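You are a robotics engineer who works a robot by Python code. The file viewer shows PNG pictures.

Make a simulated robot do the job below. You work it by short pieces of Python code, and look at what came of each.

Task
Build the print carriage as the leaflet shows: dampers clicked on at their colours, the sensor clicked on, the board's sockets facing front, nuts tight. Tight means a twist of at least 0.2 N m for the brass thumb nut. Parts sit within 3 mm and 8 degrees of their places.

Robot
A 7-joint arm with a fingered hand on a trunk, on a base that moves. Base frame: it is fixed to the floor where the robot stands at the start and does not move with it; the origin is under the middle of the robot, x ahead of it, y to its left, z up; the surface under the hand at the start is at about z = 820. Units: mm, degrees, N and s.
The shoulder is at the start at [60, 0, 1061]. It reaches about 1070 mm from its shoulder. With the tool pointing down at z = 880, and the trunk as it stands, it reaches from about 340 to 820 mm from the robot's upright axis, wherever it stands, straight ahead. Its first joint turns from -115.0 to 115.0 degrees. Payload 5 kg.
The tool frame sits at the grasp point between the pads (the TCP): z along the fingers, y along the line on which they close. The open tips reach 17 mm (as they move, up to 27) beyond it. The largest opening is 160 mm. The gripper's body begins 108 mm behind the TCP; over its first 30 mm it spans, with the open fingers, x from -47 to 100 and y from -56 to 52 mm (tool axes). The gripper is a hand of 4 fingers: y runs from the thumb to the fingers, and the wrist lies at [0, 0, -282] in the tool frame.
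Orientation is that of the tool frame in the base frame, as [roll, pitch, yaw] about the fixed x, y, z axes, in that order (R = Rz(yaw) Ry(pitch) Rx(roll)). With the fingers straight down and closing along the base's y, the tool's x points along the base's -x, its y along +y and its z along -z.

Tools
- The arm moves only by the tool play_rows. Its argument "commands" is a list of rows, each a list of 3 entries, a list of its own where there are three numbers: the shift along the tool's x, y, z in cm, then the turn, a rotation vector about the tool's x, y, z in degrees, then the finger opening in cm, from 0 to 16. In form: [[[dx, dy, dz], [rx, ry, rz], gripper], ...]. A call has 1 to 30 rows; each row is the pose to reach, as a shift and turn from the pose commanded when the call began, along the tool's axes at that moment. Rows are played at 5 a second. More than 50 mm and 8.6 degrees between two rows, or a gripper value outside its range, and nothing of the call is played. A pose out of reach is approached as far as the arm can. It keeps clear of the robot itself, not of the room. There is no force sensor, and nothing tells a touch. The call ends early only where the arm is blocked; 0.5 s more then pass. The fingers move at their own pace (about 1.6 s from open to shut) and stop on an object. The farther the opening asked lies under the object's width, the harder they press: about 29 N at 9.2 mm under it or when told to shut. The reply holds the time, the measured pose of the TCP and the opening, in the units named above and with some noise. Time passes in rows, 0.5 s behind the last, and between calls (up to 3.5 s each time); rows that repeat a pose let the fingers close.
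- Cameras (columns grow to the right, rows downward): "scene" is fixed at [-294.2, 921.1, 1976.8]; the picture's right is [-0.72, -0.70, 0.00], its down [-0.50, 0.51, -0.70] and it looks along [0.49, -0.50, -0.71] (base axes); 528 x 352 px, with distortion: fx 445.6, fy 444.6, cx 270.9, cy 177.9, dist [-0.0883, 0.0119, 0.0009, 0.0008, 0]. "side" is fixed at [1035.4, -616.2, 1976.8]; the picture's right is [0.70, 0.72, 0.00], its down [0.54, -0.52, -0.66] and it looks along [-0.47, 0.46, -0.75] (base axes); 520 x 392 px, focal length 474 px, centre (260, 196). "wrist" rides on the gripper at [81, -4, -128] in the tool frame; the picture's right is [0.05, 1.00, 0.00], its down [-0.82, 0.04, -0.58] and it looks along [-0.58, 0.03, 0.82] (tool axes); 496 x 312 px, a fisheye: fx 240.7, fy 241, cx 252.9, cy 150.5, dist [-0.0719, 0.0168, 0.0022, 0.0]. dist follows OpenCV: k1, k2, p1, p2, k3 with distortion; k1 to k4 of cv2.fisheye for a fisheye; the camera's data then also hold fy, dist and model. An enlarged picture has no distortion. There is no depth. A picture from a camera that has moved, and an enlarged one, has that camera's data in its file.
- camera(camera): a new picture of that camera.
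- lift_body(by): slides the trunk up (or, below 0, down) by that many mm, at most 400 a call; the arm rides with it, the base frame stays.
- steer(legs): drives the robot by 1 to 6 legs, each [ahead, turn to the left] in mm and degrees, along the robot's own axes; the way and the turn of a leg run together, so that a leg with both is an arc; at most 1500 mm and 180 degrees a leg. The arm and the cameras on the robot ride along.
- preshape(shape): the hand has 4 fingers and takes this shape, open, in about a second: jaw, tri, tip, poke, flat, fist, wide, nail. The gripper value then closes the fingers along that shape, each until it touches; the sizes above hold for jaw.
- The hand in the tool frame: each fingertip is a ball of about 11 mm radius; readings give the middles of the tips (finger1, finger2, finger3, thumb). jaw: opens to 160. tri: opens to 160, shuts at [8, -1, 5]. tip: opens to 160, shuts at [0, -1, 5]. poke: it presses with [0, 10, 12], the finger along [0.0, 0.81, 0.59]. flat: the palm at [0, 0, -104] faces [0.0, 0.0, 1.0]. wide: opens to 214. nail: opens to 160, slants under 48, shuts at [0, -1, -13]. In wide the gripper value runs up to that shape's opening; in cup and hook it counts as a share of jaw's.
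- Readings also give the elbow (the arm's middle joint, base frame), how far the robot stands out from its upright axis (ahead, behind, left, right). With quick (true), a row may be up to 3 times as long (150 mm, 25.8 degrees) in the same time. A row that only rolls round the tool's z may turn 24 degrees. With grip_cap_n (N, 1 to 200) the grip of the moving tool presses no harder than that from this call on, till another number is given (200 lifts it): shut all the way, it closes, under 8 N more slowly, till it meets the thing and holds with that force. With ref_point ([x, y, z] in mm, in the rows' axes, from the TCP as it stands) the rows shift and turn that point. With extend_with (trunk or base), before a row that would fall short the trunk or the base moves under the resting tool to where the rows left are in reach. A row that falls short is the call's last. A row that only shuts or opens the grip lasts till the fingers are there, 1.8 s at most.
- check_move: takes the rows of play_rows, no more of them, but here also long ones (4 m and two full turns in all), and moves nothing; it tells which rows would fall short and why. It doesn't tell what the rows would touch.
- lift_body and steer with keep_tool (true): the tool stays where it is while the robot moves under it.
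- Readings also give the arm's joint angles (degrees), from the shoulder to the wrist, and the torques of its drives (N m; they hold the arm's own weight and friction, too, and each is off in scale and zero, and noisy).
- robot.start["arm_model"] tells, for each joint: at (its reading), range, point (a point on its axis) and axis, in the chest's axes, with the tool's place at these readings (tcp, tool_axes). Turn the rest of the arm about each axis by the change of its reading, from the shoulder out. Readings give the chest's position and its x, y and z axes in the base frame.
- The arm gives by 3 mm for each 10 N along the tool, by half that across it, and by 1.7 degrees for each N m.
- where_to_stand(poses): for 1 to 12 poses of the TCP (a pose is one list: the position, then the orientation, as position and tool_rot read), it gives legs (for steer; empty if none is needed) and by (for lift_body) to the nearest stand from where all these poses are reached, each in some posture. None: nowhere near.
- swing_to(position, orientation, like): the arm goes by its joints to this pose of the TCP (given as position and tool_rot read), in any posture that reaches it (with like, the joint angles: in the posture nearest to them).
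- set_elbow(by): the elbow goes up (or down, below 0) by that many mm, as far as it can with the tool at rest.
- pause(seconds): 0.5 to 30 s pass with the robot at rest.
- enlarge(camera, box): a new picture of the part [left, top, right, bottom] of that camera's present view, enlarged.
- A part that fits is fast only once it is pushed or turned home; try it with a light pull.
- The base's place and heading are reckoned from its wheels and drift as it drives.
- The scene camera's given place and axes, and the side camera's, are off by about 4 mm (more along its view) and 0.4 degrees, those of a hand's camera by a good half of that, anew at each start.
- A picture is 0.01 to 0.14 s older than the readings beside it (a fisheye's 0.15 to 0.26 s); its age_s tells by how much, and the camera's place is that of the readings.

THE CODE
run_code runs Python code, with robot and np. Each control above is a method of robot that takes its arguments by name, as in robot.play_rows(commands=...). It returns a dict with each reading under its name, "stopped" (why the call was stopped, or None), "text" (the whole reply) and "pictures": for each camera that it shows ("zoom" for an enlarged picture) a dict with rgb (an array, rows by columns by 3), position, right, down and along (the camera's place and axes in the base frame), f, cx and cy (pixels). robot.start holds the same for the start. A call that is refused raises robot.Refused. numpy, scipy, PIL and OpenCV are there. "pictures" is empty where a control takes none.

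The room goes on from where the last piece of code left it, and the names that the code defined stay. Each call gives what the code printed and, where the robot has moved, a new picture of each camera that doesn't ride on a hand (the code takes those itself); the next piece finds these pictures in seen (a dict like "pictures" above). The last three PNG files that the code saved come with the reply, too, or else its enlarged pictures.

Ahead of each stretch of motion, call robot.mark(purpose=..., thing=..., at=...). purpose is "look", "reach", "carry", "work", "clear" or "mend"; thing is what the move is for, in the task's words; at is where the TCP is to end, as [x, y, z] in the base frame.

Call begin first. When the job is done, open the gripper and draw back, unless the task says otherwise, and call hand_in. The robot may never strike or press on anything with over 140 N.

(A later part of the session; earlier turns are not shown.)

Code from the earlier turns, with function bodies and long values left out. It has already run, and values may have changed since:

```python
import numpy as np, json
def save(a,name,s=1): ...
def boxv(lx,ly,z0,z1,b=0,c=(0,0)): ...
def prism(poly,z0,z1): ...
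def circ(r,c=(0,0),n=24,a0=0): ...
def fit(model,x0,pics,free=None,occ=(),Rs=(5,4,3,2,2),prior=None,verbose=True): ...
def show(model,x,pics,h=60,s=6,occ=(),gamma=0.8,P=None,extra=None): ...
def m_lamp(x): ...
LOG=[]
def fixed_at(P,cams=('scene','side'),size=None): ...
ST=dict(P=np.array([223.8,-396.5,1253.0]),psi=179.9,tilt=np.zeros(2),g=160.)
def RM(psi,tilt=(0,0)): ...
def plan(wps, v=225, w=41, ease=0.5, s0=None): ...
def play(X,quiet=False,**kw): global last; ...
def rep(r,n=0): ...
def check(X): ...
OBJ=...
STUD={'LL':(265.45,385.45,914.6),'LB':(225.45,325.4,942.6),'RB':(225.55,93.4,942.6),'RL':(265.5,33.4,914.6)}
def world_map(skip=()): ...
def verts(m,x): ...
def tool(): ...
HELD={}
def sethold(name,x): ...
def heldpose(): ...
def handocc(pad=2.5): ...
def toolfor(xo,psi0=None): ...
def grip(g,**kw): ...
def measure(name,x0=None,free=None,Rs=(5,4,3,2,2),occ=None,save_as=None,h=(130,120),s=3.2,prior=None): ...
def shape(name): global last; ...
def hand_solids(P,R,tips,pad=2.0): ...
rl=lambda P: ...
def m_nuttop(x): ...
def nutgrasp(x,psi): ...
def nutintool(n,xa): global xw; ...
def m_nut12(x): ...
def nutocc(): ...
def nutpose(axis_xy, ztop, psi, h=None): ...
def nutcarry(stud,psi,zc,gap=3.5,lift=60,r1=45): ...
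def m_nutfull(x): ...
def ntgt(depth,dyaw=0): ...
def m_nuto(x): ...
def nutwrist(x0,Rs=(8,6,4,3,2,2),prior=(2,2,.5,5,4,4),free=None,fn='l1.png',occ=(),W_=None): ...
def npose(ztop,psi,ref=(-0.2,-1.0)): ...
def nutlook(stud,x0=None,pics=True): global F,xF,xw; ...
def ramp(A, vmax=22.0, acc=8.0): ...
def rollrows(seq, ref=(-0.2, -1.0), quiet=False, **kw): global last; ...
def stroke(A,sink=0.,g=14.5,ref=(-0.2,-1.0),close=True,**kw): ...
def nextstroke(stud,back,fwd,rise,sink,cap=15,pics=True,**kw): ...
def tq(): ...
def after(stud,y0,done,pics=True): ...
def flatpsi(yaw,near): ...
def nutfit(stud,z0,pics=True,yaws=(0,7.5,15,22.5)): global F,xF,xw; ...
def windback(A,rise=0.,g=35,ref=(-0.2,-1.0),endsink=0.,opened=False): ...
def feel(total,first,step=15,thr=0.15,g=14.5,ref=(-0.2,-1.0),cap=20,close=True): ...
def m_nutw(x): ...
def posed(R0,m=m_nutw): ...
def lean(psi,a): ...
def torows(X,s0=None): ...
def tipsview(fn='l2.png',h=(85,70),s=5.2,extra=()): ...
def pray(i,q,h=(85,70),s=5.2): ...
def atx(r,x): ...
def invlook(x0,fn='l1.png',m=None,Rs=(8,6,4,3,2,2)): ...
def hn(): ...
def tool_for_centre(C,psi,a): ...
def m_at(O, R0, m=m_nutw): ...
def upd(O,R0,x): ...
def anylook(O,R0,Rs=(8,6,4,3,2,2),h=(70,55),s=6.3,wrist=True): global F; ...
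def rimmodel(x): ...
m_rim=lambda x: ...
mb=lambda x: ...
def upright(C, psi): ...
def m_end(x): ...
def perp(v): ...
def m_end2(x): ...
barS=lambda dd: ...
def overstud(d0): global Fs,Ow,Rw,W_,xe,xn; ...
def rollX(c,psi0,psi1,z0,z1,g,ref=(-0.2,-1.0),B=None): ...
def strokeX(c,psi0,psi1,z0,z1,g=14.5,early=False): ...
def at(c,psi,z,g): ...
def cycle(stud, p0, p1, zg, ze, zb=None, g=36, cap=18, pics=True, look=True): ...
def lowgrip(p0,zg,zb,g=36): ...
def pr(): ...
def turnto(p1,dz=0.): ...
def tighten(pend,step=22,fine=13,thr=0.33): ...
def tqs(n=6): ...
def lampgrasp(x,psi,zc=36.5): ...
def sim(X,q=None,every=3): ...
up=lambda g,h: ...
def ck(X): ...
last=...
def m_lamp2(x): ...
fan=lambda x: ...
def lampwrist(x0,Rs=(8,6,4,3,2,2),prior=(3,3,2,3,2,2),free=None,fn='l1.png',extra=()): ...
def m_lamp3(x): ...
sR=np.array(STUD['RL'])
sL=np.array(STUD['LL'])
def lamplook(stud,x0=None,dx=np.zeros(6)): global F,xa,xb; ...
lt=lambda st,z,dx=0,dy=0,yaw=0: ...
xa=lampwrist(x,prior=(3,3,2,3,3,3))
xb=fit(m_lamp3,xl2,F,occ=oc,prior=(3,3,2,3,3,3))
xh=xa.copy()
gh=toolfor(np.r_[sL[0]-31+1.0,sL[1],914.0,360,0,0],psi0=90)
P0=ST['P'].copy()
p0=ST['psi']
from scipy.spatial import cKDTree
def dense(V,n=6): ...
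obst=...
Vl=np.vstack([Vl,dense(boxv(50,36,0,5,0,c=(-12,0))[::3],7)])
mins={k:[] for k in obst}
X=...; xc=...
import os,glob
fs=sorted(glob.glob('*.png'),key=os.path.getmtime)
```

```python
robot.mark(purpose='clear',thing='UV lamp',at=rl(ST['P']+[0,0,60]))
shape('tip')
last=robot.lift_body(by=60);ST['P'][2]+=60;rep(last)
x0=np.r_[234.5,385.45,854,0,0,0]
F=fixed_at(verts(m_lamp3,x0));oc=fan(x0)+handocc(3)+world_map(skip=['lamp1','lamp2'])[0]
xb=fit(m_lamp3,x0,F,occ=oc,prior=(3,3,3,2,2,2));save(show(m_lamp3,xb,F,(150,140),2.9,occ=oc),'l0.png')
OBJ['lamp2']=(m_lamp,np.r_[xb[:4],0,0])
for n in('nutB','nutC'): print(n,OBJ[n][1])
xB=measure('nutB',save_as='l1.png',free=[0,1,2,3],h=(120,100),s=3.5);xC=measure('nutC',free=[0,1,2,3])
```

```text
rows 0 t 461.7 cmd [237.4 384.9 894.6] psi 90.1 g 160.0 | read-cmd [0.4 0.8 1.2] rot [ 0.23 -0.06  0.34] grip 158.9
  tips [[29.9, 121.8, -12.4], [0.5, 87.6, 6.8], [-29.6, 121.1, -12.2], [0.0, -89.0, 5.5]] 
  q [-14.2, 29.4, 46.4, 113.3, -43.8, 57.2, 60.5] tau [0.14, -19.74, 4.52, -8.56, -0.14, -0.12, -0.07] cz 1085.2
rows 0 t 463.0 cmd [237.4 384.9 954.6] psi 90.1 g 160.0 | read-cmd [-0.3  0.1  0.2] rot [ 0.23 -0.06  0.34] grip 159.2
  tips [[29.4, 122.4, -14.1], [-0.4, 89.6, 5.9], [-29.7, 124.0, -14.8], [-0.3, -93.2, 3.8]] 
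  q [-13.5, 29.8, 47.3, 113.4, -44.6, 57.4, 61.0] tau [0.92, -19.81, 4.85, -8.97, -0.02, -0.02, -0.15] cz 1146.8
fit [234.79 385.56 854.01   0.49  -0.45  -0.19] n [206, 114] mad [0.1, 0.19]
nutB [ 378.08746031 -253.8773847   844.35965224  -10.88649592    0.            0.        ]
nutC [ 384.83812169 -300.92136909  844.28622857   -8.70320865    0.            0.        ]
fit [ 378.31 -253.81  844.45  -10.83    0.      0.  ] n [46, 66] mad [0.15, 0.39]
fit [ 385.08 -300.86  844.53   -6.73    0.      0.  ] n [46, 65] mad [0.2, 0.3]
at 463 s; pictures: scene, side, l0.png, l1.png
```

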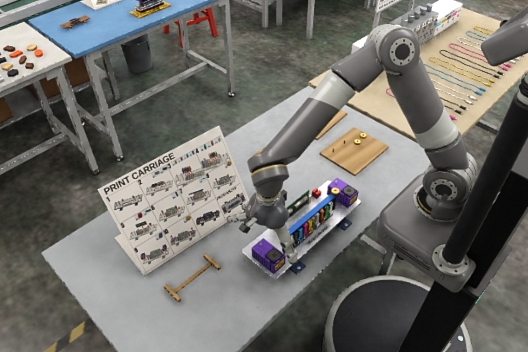

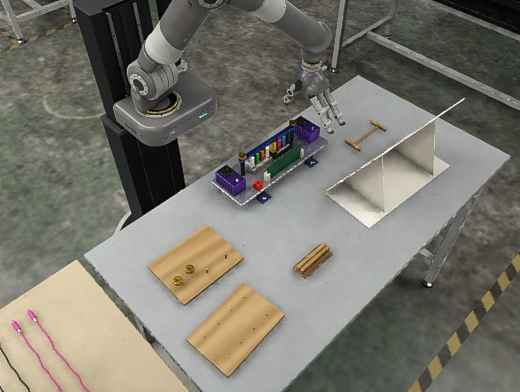

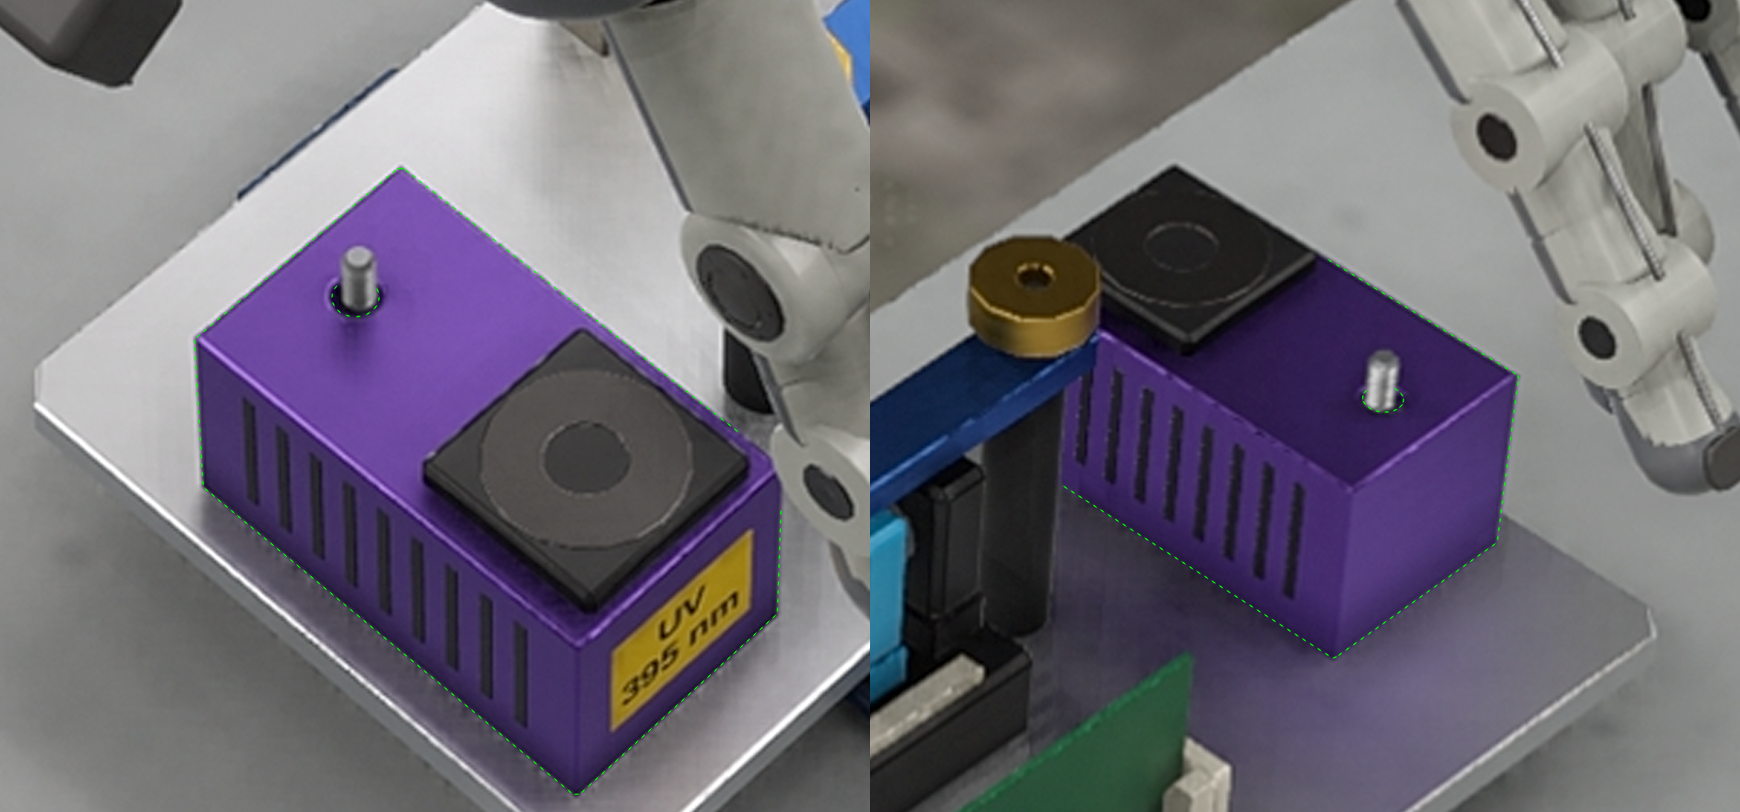

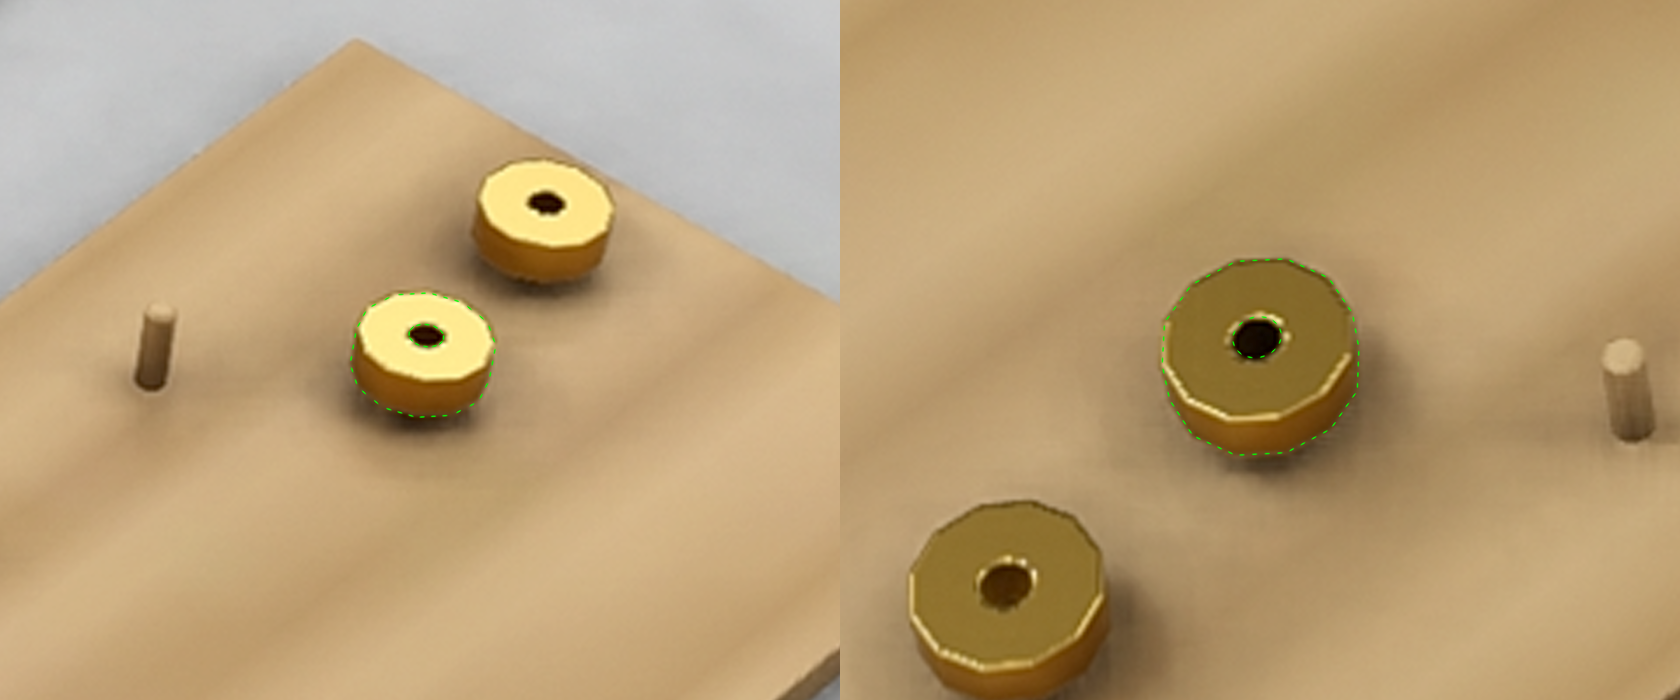

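```python
OBJ['nutB']=(OBJ['nutB'][0],xB);OBJ['nutC']=(OBJ['nutC'][0],xC)
psi=flatpsi(xB[3],109);Pg=np.r_[xB[:2]-(RM(psi)@[0,-1.0,0])[:2],847.0];P0=ST['P'].copy()
X=plan([dict(P=P0+[6,-15,36],r=22,v=170),dict(P=[330,-40,990],psi=psi-4,g=36,r=110),dict(P=Pg+[-4,20,55],psi=psi,r=35),dict(P=Pg+[0,0,20],v=100)],v=235);X=np.vstack([X,X[-1:]]);print(X.round(0)[:,[0,1,2,3,6]].tolist())
if check(X):
    robot.mark(purpose='reach',thing='brass thumb nut',at=rl(Pg));play(X)
    xw=nutwrist(xB,Rs=(14,10,8,6,4,3,2,2),prior=(3,3,1.5,3,.3,.3));print((xw-xB).round(2))
    F=tipsview('l2.png',h=(100,85),s=4.3,extra=[verts(m_nutfull,xB)])
```

```text
[[238.0, 382.0, 961.0, 90.0, 160.0], [242.0, 374.0, 978.0, 90.0, 160.0], [250.0, 339.0, 991.0, 91.0, 151.0], [260.0, 294.0, 990.0, 93.0, 137.0], [269.0, 248.0, 990.0, 95.0, 123.0], [279.0, 203.0, 990.0, 96.0, 110.0], [288.0, 158.0, 990.0, 98.0, 96.0], [298.0, 113.0, 990.0, 100.0, 82.0], [307.0, 67.0, 990.0, 101.0, 68.0], [317.0, 22.0, 988.0, 103.0, 56.0], [327.0, -23.0, 982.0, 104.0, 47.0], [337.0, -67.0, 972.0, 105.0, 40.0], [346.0, -109.0, 957.0, 107.0, 37.0], [356.0, -151.0, 940.0, 107.0, 36.0], [366.0, -192.0, 921.0, 108.0, 36.0], [374.0, -227.0, 901.0, 109.0, 36.0], [378.0, -245.0, 881.0, 109.0, 36.0], [379.0, -252.0, 870.0, 109.0, 36.0], [379.0, -253.0, 867.0, 109.0, 36.0], [379.0, -253.0, 867.0, 109.0, 36.0]]
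20 every row is in reach
rows 20 t 467.2 cmd [ 379.3 -253.5  867. ] psi 109.2 g 36.0 | read-cmd [0.1 0.7 0.3] rot [0.07 0.08 0.13] grip 37.5
  tips [[30.6, 124.7, -14.7], [-0.3, 28.4, 6.0], [-30.0, 125.4, -15.1], [0.6, -31.4, 4.0]] 
  q [54.7, 37.6, 30.5, 111.0, -41.3, 45.3, -37.2] tau [-0.1, -24.23, 3.61, -7.17, -0.07, -0.17, -0.08] cz 1146.9
fit [ 378.61 -254.14  842.59  -11.44   -2.22    1.83] n [128] mad [0.25]
nut top in tool [-0.29 -0.89 24.41] lean in tool (deg, to +x,+y) [1.2 2.6]
[ 0.3  -0.34 -1.85 -0.61 -2.22  1.83]
tips (cmd frame) [[ 406.2 -244.5  861.1]
 [ 349.4 -263.2  862.9]]
at 467 s; pictures: scene, side, l1.png, l2.png
```

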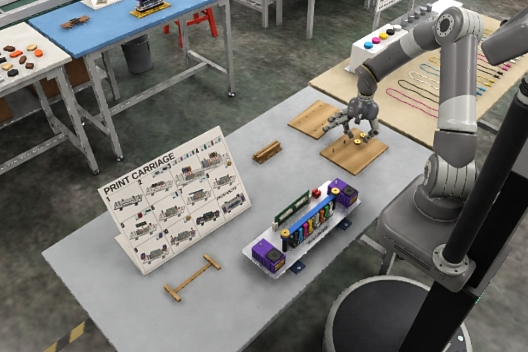

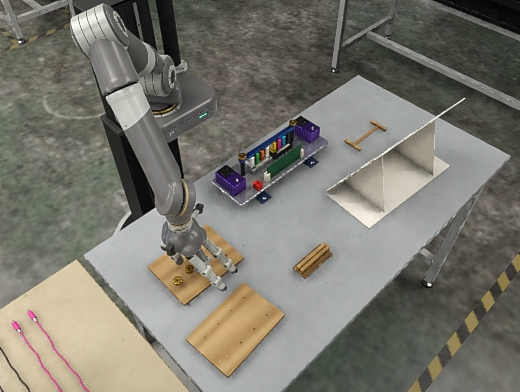

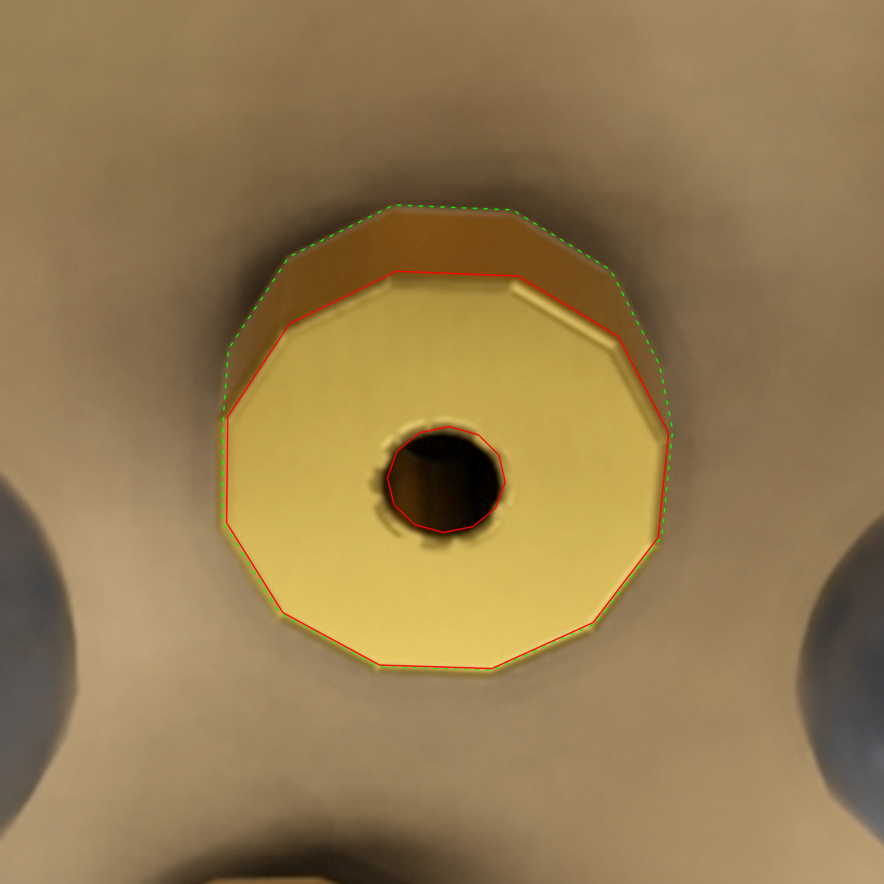

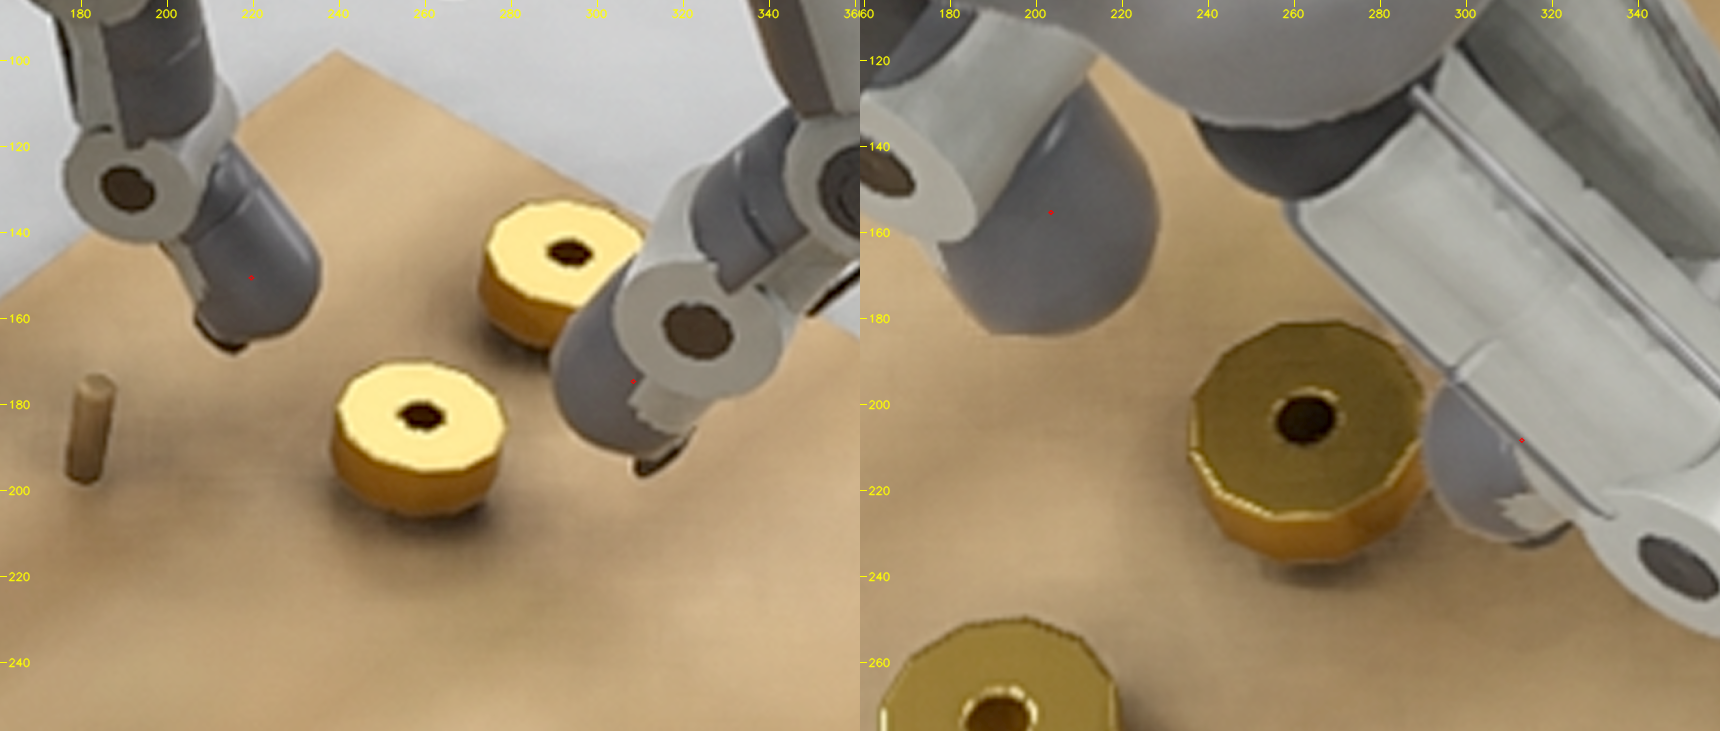

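```python
Pg=np.r_[ST['P'][:2]+(RM(psi)@[0.2,0.1,0])[:2],846.4]
X=plan([dict(P=Pg)],v=55,ease=0.3);X=np.vstack([X,X[-1:]]);play(X)
xw=nutwrist(xB,Rs=(8,6,4,3,2,2),prior=(3,3,1.5,3,.1,.1));print((xw-xB).round(2))
F=tipsview('l2.png',h=(100,85),s=4.3,extra=[verts(m_nutfull,xB)])
```

```text
rows 5 t 468.2 cmd [ 379.3 -253.3  846.4] psi 109.2 g 36.0 | read-cmd [-1.  -0.   0.9] rot [-0.02  0.04  0.13] grip 37.4
  tips [[30.6, 124.7, -14.7], [-0.3, 28.4, 6.0], [-30.0, 125.4, -15.1], [0.6, -31.4, 4.0]] 
  q [53.5, 39.5, 29.0, 111.0, -42.1, 43.0, -35.4] tau [-0.31, -22.75, 3.54, -6.79, 0.08, -0.14, -0.07] cz 1147.0
fit [ 378.39 -253.75  841.81  -10.68   -0.01   -0.01] n [154] mad [0.24]
nut top in tool [-0.15 -1.02  4.59] lean in tool (deg, to +x,+y) [-0.28  0.14]
[ 0.08  0.06 -2.63  0.15 -0.01 -0.01]
tips (cmd frame) [[ 406.2 -244.2  840.5]
 [ 349.4 -263.   842.3]]
at 468 s; pictures: scene, side, l1.png, l2.png
```

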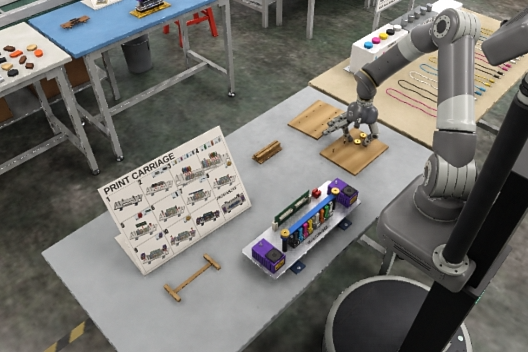

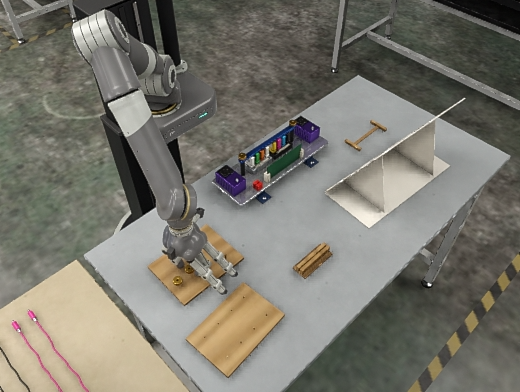

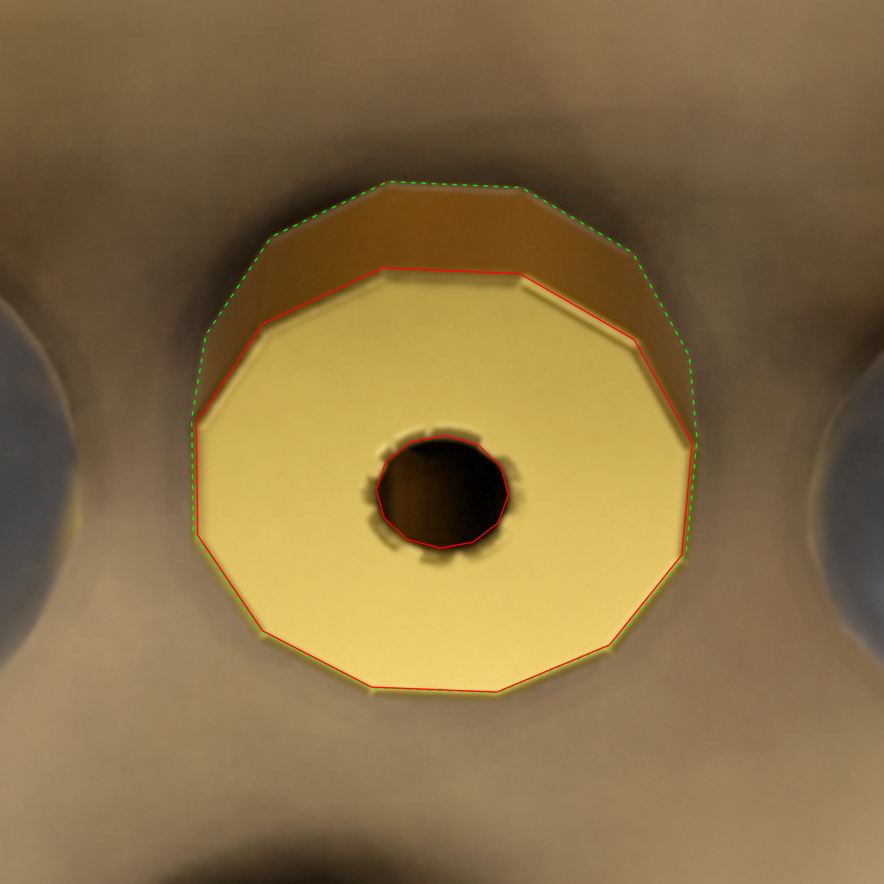

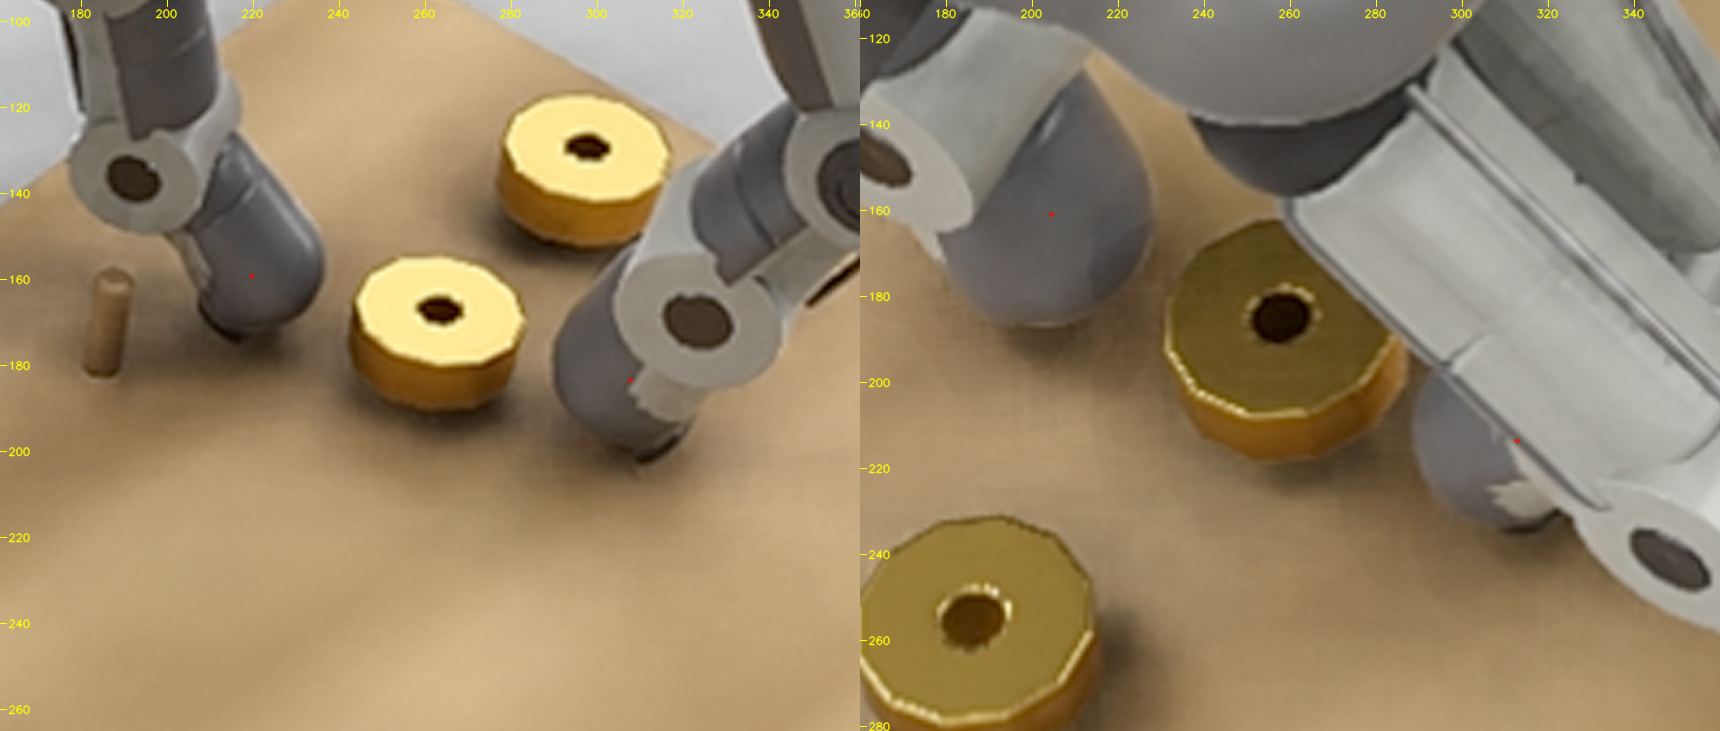

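```python
grip(14.5,grip_cap_n=16)
xw=nutwrist(xB,Rs=(12,10,8,6,4,3,2,2),prior=(3,3,1.5,5,3,3));print((xw-xB).round(2))
F=tipsview('l2.png',h=(100,85),s=4.3,extra=[verts(m_nutfull,xB)])
```

```text
rows 1 t 469.3 cmd [ 379.3 -253.3  846.4] psi 109.2 g 14.5 | read-cmd [-0.6 -0.5  1.3] rot [0.07 0.08 0.13] grip 27.6
  tips [[30.9, 109.2, -3.3], [-0.4, 19.0, 3.6], [-29.7, 109.7, -2.7], [0.4, -24.7, 2.9]] 
  q [53.6, 39.5, 28.9, 111.1, -42.1, 42.9, -35.3] tau [0.25, -24.21, 4.12, -6.94, 0.09, -0.27, -0.11] cz 1146.9
fit [ 377.35 -253.86  843.25  -10.53    1.05   -0.4 ] n [106] mad [0.13]
nut top in tool [ 0.07 -2.03  3.14] lean in tool (deg, to +x,+y) [-1.16 -0.57]
[-0.95 -0.06 -1.2   0.3   1.05 -0.4 ]
tips (cmd frame) [[ 397.4 -247.4  842.9]
 [ 355.8 -261.   843.4]]
at 469 s; pictures: scene, side, l1.png, l2.png
```

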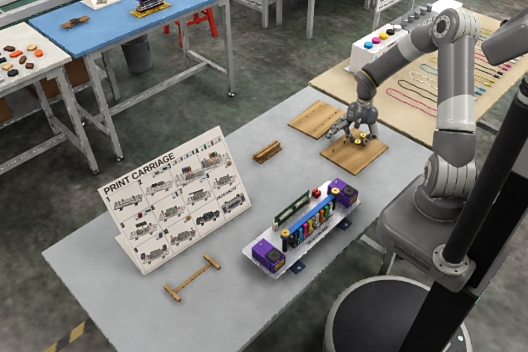

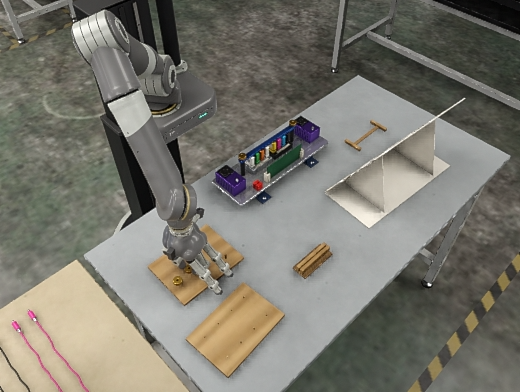

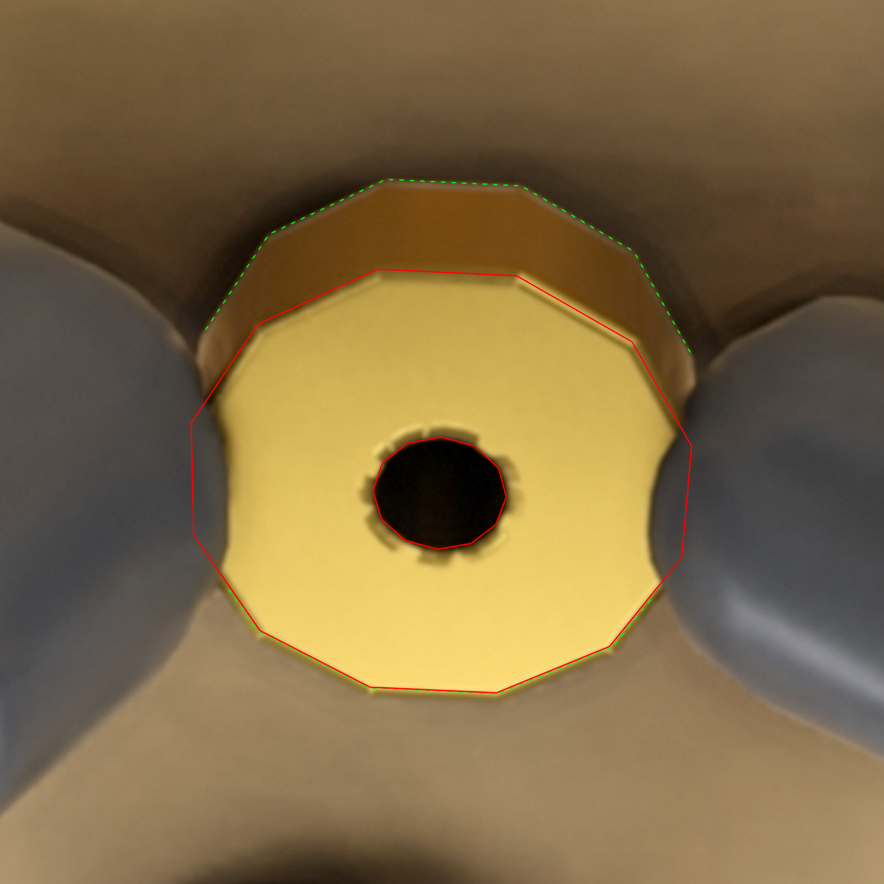

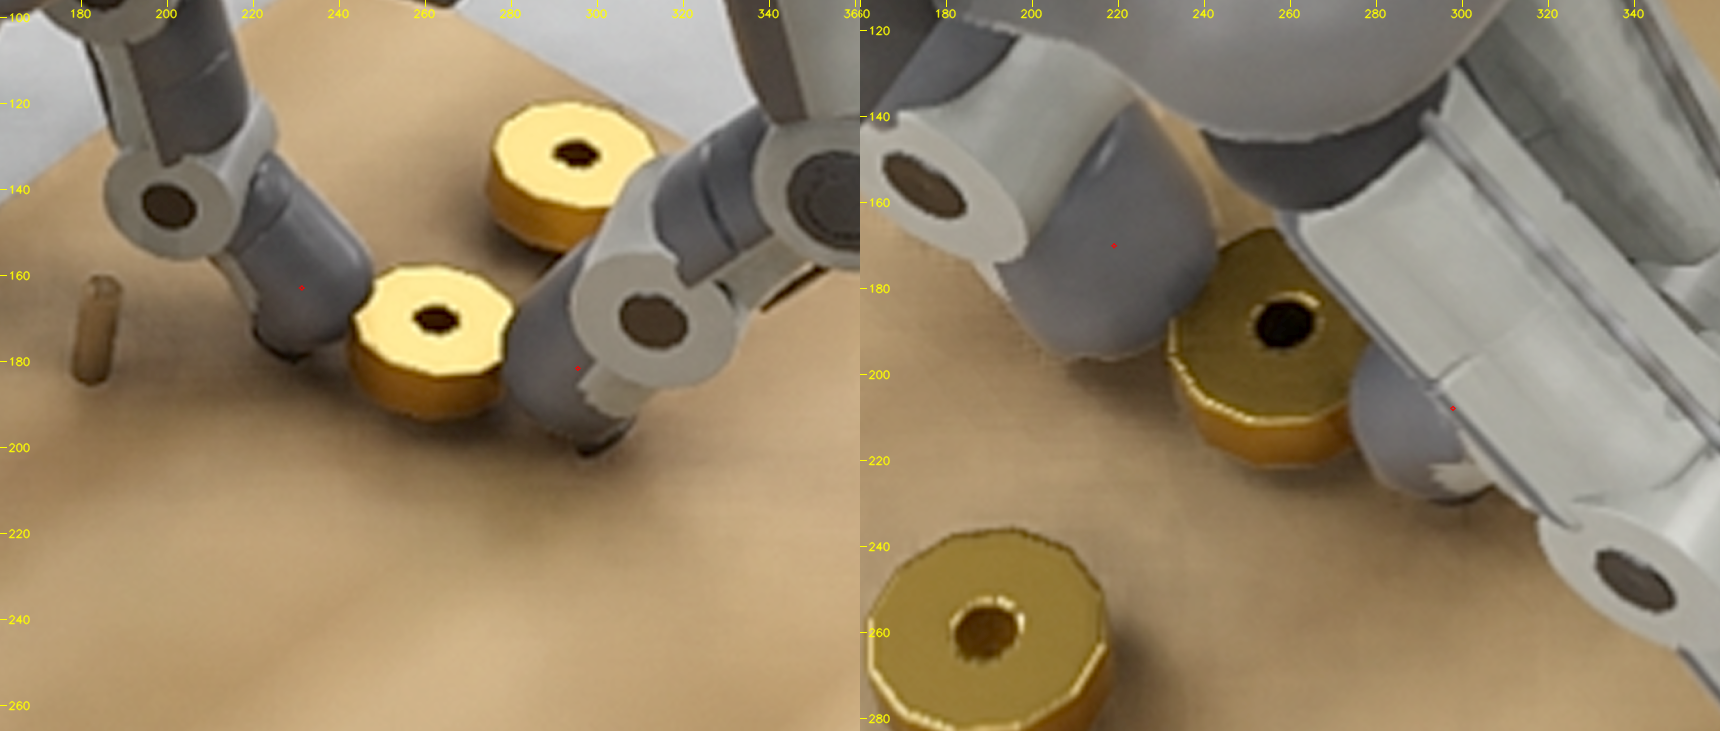

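```python
sethold('nutB',xw);P0=ST['P'].copy()
X=np.array([np.r_[P0+[0,0,dz],ST['psi'],0,0,14.5] for dz in (1.5,6,13,19,22)])
robot.mark(purpose='carry',thing='brass thumb nut',at=rl(sR+[0,0,11]));play(X)
xw=nutwrist(heldpose(),Rs=(10,8,6,4,3,2,2),prior=(3,3,1.5,5,3,3))
```

```text
rows 5 t 470.7 cmd [ 379.3 -253.3  868.4] psi 109.2 g 14.5 | read-cmd [-1.9 -0.5  0.1] rot [0.09 0.03 0.13] grip 27.5
  tips [[29.9, 94.0, 4.5], [-0.4, 19.0, 3.6], [-29.3, 97.0, 4.2], [0.4, -24.7, 2.9]] 
  q [54.8, 37.5, 30.4, 110.8, -40.8, 46.1, -38.2] tau [0.56, -24.03, 4.07, -7.35, 0.07, -0.07, -0.08] cz 1146.9
fit [ 377.58 -254.28  864.79  -10.41    3.74   -0.7 ] n [106] mad [0.2]
nut top in tool [-0.41 -1.94  3.61] lean in tool (deg, to +x,+y) [-3.3  -1.89]
at 471 s; pictures: scene, side, l1.png
```

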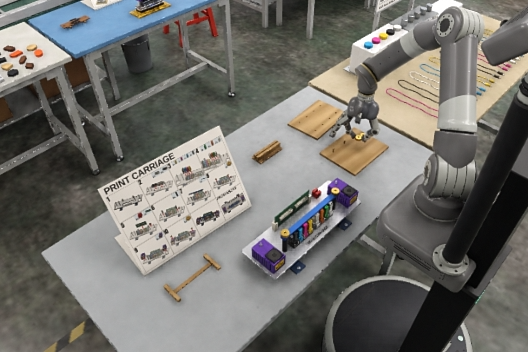

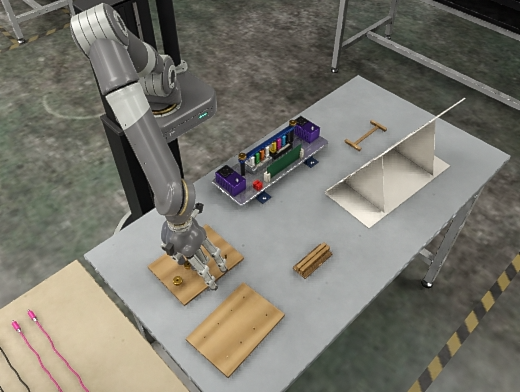

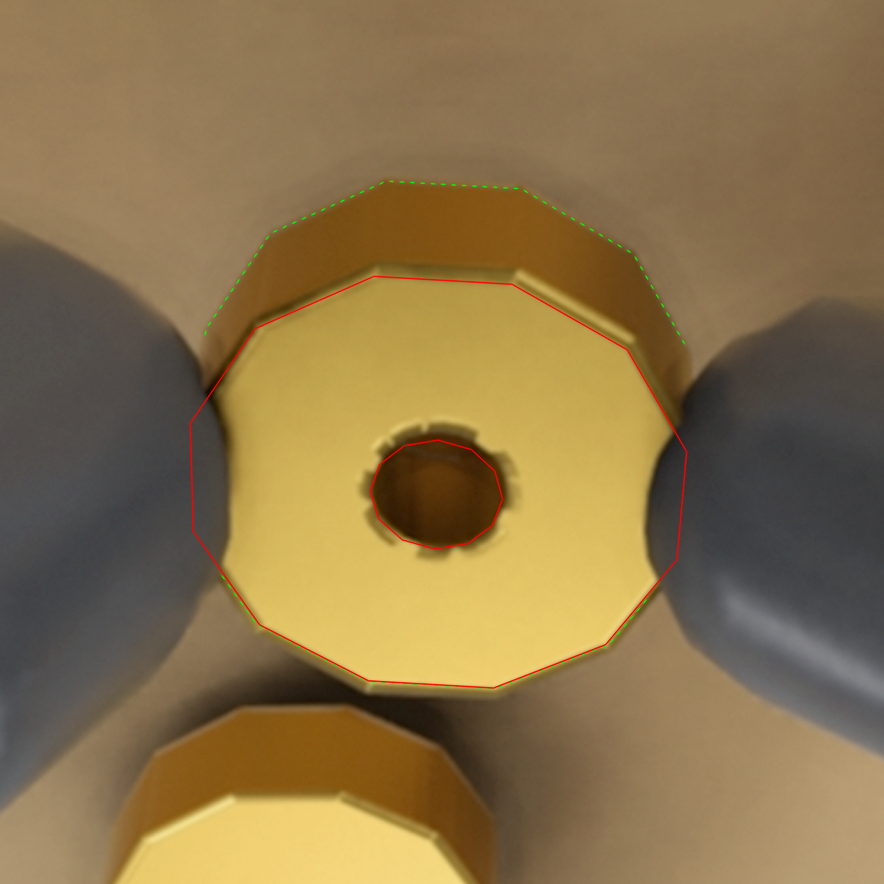

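```python
from scipy.optimize import nnls
def cdist(A,B):
    c=(A.mean(0)+B.mean(0))/2;M=np.vstack([np.hstack([(A-c).T,-(B-c).T]),np.r_[np.ones(len(A)),np.zeros(len(B))]*1e3,np.r_[np.zeros(len(A)),np.ones(len(B))]*1e3])
    w,_=nnls(M,np.r_[0,0,0,1e3,1e3],maxiter=5000);return np.linalg.norm(M[:3]@w)
OB={}
for n in('board','bar','nutA','nutD','sensor'):
    m,x=OBJ[n];OB[n]=np.vstack(m(x)[0]);print(n,OB[n].min(0).round(0),OB[n].max(0).round(0))
OB['guideR']=boxv(20,16,859,905,0,c=(301.5,126));OB['guideL']=boxv(20,16,859,905,0,c=(301.5,293))
SQ=[[30,94,5],[0,22,5.5],[-30,94,5],[0,-24.5,3.3]];MID=[[30,110,-3],[0,25,5.5],[-30,110,-3],[0,-28,3.3]];OP=[[30,125,-15],[0,29.5,6],[-30,125,-15],[0,-32,4]]
def clear(P,psi,tips,tilt=(0,0)):
    H=hand_solids(P,RM(psi,tilt),tips,0);best=(99,'')
    for n,V in OB.items():
        for i,h in enumerate(H):
            if np.linalg.norm(np.maximum(0,np.maximum(h.min(0)-V.max(0),V.min(0)-h.max(0))))<best[0]:
                d=cdist(h,V)
                if d<best[0]: best=(round(d,1),n+str(i))
    return best
for nm,st,rng in(('RL',sR,list(range(150,-115,-10))),('LL',sL,list(range(330,20,-10)))):
    for psi_ in rng:
        print(nm,psi_,[clear(np.r_[st[:2],z],psi_,t) for z,t in((922.5,SQ),(922.5,MID),(922.5,OP),(930,OP))])
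```

```text
board [292. 130. 858.] [302. 289. 921.]
bar [216.  81. 924.] [234. 337. 932.]
nutA [213.  80. 936.] [239. 106. 945.]
nutD [213. 313. 931.] [238. 338. 946.]
sensor [290.  76. 859.] [314.  98. 881.]
RL 150 [(np.float64(2.8), 'board2'), (np.float64(0.0), 'board2'), (np.float64(7.2), 'board2'), (np.float64(14.7), 'board2')]
RL 140 [(np.float64(0.0), 'board2'), (np.float64(2.9), 'board2'), (np.float64(17.2), 'board2'), (np.float64(22.3), 'board2')]
RL 130 [(np.float64(4.7), 'guideR2'), (np.float64(18.1), 'guideR2'), (np.float64(30.3), 'board1'), (np.float64(36.5), 'board1')]
RL 120 [(np.float64(17.3), 'guideR2'), (np.float64(30.4), 'guideR2'), (np.float64(36.0), 'sensor5'), (np.float64(41.8), 'sensor5')]
RL 110 [(np.float64(32.6), 'guideR2'), (np.float64(40.7), 'sensor5'), (np.float64(39.2), 'sensor5'), (np.float64(44.6), 'sensor5')]
RL 100 [(np.float64(39.1), 'nutA10'), (np.float64(39.8), 'nutA10'), (np.float64(40.7), 'nutA10'), (np.float64(41.1), 'nutA10')]
RL 90 [(np.float64(31.8), 'nutA10'), (np.float64(32.0), 'nutA10'), (np.float64(32.3), 'nutA10'), (np.float64(33.3), 'nutA10')]
RL 80 [(np.float64(24.6), 'nutA10'), (np.float64(24.4), 'nutA10'), (np.float64(24.2), 'nutA10'), (np.float64(25.1), 'nutA10')]
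RL 70 [(np.float64(16.3), 'nutA10'), (np.float64(16.1), 'nutA10'), (np.float64(15.8), 'nutA10'), (np.float64(16.5), 'nutA10')]
RL 60 [(np.float64(8.9), 'nutA10'), (np.float64(7.7), 'nutA10'), (np.float64(6.6), 'nutA10'), (np.float64(8.6), 'nutA10')]
RL 50 [(np.float64(2.5), 'nutA10'), (np.float64(1.2), 'nutA10'), (np.float64(0.0), 'nutA10'), (np.float64(1.9), 'nutA10')]
RL 40 [(np.float64(0.0), 'nutA10'), (np.float64(0.0), 'nutA10'), (np.float64(0.0), 'nutA10'), (np.float64(0.0), 'nutA10')]
RL 30 [(np.float64(0.0), 'nutA10'), (np.float64(0.0), 'nutA10'), (np.float64(0.0), 'nutA10'), (np.float64(0.0), 'nutA10')]
RL 20 [(np.float64(1.4), 'nutA10'), (np.float64(0.0), 'nutA10'), (np.float64(0.0), 'nutA10'), (np.float64(0.6), 'nutA10')]
RL 10 [(np.float64(7.2), 'nutA10'), (np.float64(6.3), 'nutA10'), (np.float64(5.1), 'nutA10'), (np.float64(6.9), 'nutA10')]
RL 0 [(np.float64(14.4), 'nutA10'), (np.float64(13.7), 'nutA10'), (np.float64(12.9), 'nutA10'), (np.float64(14.4), 'nutA10')]
RL -10 [(np.float64(22.3), 'nutA10'), (np.float64(22.1), 'nutA10'), (np.float64(22.0), 'nutA10'), (np.float64(22.6), 'nutA10')]
RL -20 [(np.float64(30.7), 'nutA10'), (np.float64(30.8), 'nutA10'), (np.float64(30.6), 'sensor11'), (np.float64(31.0), 'nutA10')]
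RL -30 [(np.float64(34.6), 'sensor11'), (np.float64(32.7), 'sensor11'), (np.float64(30.0), 'sensor11'), (np.float64(36.7), 'sensor11')]
RL -40 [(np.float64(34.5), 'sensor11'), (np.float64(32.6), 'sensor11'), (np.float64(30.3), 'sensor11'), (np.float64(37.2), 'sensor11')]
RL -50 [(np.float64(35.6), 'sensor11'), (np.float64(34.1), 'sensor11'), (np.float64(32.1), 'sensor11'), (np.float64(38.7), 'sensor11')]
RL -60 [(np.float64(38.0), 'sensor11'), (np.float64(36.8), 'sensor11'), (np.float64(35.0), 'sensor11'), (np.float64(41.1), 'sensor11')]
RL -70 [(np.float64(40.3), 'sensor11'), (np.float64(39.3), 'sensor11'), (np.float64(37.9), 'sensor11'), (np.float64(43.9), 'sensor11')]
RL -80 [(np.float64(37.3), 'nutA7'), (np.float64(40.1), 'nutA7'), (np.float64(41.4), 'sensor11'), (np.float64(41.7), 'nutA4')]
RL -90 [(np.float64(25.4), 'nutA7'), (np.float64(29.4), 'nutA7'), (np.float64(34.1), 'nutA4'), (np.float64(34.1), 'nutA4')]
RL -100 [(np.float64(13.7), 'nutA7'), (np.float64(19.1), 'nutA7'), (np.float64(26.3), 'nutA4'), (np.float64(26.5), 'nutA4')]
RL -110 [(np.float64(2.7), 'nutA7'), (np.float64(9.5), 'nutA7'), (np.float64(17.5), 'nutA4'), (np.float64(17.8), 'nutA4')]
LL 330 [(np.float64(1.0), 'nutD4'), (np.float64(0.0), 'bar2'), (np.float64(0.0), 'bar2'), (np.float64(0.0), 'nutD4')]
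LL 320 [(np.float64(0.0), 'bar1'), (np.float64(0.0), 'bar1'), (np.float64(0.0), 'nutD4'), (np.float64(0.0), 'nutD4')]
LL 310 [(np.float64(0.0), 'bar1'), (np.float64(0.0), 'nutD1'), (np.float64(2.1), 'nutD4'), (np.float64(4.5), 'nutD4')]
LL 300 [(np.float64(0.0), 'nutD1'), (np.float64(1.1), 'nutD1'), (np.float64(8.9), 'nutD4'), (np.float64(9.9), 'nutD4')]
LL 290 [(np.float64(2.0), 'nutD1'), (np.float64(8.9), 'nutD1'), (np.float64(17.5), 'nutD4'), (np.float64(18.3), 'nutD4')]
LL 280 [(np.float64(12.9), 'nutD1'), (np.float64(18.5), 'nutD1'), (np.float64(26.2), 'nutD4'), (np.float64(26.3), 'nutD4')]
LL 270 [(np.float64(25.2), 'nutD1'), (np.float64(29.3), 'nutD1'), (np.float64(34.6), 'nutD4'), (np.float64(34.6), 'nutD4')]
LL 260 [(np.float64(36.6), 'nutD1'), (np.float64(39.8), 'nutD1'), (np.float64(42.1), 'nutD4'), (np.float64(42.1), 'nutD4')]
LL 250 [(np.float64(47.6), 'nutD4'), (np.float64(48.3), 'nutD4'), (np.float64(49.5), 'nutD4'), (np.float64(49.1), 'bar5')]
LL 240 [(np.float64(52.1), 'bar5'), (np.float64(52.8), 'bar5'), (np.float64(54.4), 'bar5'), (np.float64(53.8), 'bar5')]
LL 230 [(np.float64(50.1), 'bar11'), (np.float64(51.2), 'bar11'), (np.float64(50.4), 'guideL10'), (np.float64(51.8), 'nutD11')]
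LL 220 [(np.float64(45.2), 'nutD10'), (np.float64(46.1), 'nutD11'), (np.float64(45.7), 'guideL10'), (np.float64(46.1), 'nutD11')]
LL 210 [(np.float64(37.7), 'nutD10'), (np.float64(38.3), 'nutD10'), (np.float64(38.9), 'nutD10'), (np.float64(39.6), 'nutD10')]
LL 200 [(np.float64(30.5), 'nutD10'), (np.float64(30.5), 'nutD10'), (np.float64(30.6), 'nutD10'), (np.float64(31.5), 'nutD10')]
LL 190 [(np.float64(22.9), 'nutD10'), (np.float64(22.7), 'nutD10'), (np.float64(22.5), 'nutD10'), (np.float64(23.1), 'nutD10')]
LL 180 [(np.float64(14.6), 'nutD10'), (np.float64(13.9), 'nutD10'), (np.float64(13.2), 'nutD10'), (np.float64(14.4), 'nutD10')]
LL 170 [(np.float64(7.6), 'nutD10'), (np.float64(6.4), 'nutD10'), (np.float64(5.1), 'nutD10'), (np.float64(7.3), 'nutD10')]
LL 160 [(np.float64(1.2), 'nutD10'), (np.float64(0.0), 'nutD10'), (np.float64(0.0), 'nutD10'), (np.float64(0.6), 'nutD10')]
LL 150 [(np.float64(0.0), 'nutD10'), (np.float64(0.0), 'nutD10'), (np.float64(0.0), 'nutD10'), (np.float64(0.0), 'nutD10')]
LL 140 [(np.float64(0.0), 'nutD10'), (np.float64(0.0), 'nutD10'), (np.float64(0.0), 'nutD10'), (np.float64(0.0), 'nutD10')]
LL 130 [(np.float64(2.9), 'nutD10'), (np.float64(1.3), 'nutD10'), (np.float64(0.0), 'nutD10'), (np.float64(2.3), 'nutD10')]
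LL 120 [(np.float64(9.1), 'nutD10'), (np.float64(8.1), 'nutD10'), (np.float64(7.0), 'nutD10'), (np.float64(8.7), 'nutD10')]
LL 110 [(np.float64(16.2), 'nutD10'), (np.float64(15.8), 'nutD10'), (np.float64(15.6), 'nutD10'), (np.float64(16.5), 'nutD10')]
LL 100 [(np.float64(24.6), 'nutD10'), (np.float64(24.7), 'nutD10'), (np.float64(24.7), 'nutD10'), (np.float64(24.9), 'nutD10')]
LL 90 [(np.float64(32.6), 'nutD10'), (np.float64(32.7), 'nutD10'), (np.float64(32.9), 'nutD10'), (np.float64(32.9), 'nutD10')]
LL 80 [(np.float64(39.7), 'nutD10'), (np.float64(40.3), 'nutD10'), (np.float64(41.1), 'nutD10'), (np.float64(41.1), 'nutD10')]
LL 70 [(np.float64(32.1), 'guideL8'), (np.float64(44.0), 'guideL8'), (np.float64(48.5), 'bar11'), (np.float64(48.0), 'bar11')]
LL 60 [(np.float64(16.6), 'guideL8'), (np.float64(30.4), 'guideL8'), (np.float64(43.4), 'board7'), (np.float64(48.4), 'board7')]
LL 50 [(np.float64(4.6), 'guideL8'), (np.float64(17.6), 'board8'), (np.float64(30.4), 'board7'), (np.float64(36.2), 'board7')]
LL 40 [(np.float64(0.0), 'board8'), (np.float64(2.3), 'board8'), (np.float64(17.3), 'board8'), (np.float64(22.4), 'board8')]
LL 30 [(np.float64(2.7), 'board8'), (np.float64(0.0), 'board8'), (np.float64(7.1), 'board8'), (np.float64(14.6), 'board8')]
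at 471 s; pictures: none, as the robot has not moved
```

```python
P,R=tool();V=P+np.array([[x,y,z] for x in(-20,20) for y in(-85,60) for z in(-110,20)])@R.T
F=fixed_at(V)
def grid(xt):
    L=[]
    for y in range(-80,1,10): L.append(P+np.array([[xt,y,-90],[xt,y,20]])@R.T)
    for z in range(-90,21,10): L.append(P+np.array([[xt,-80,z],[xt,0,z]])@R.T)
    return L
mh=lambda x:(hand_solids(P,R,last['fingertips'],0)[9:12],[])
a=show(mh,np.zeros(6),F[:1],(95,110),4.5,P=P+R@[0,-35,-40],extra=[l for l in grid(13)])
b=show(mh,np.zeros(6),F[:1],(95,110),4.5,P=P+R@[0,-35,-40])
save(np.hstack([a,b]),'l0.png');save(show(mh,np.zeros(6),F[1:],(150,150),3,P=P+R@[0,-35,-40]),'l1.png')
tp=np.array(last['fingertips'])[3];base=np.array([0,-28,-116.]);d=tp-base;L=np.linalg.norm(d);n=-np.array([0,d[2],-d[1]])/np.hypot(d[1],d[2]);bow=0.5*np.sqrt(138**2-L**2)*.97;print(base+d*.54+n*bow,base+d*.8+n*bow*.52)
```

```text
[  0.216      -60.14017619 -50.85250983] [  0.32       -42.99953162 -20.39042511]
at 471 s; pictures: l0.png, l1.png
```

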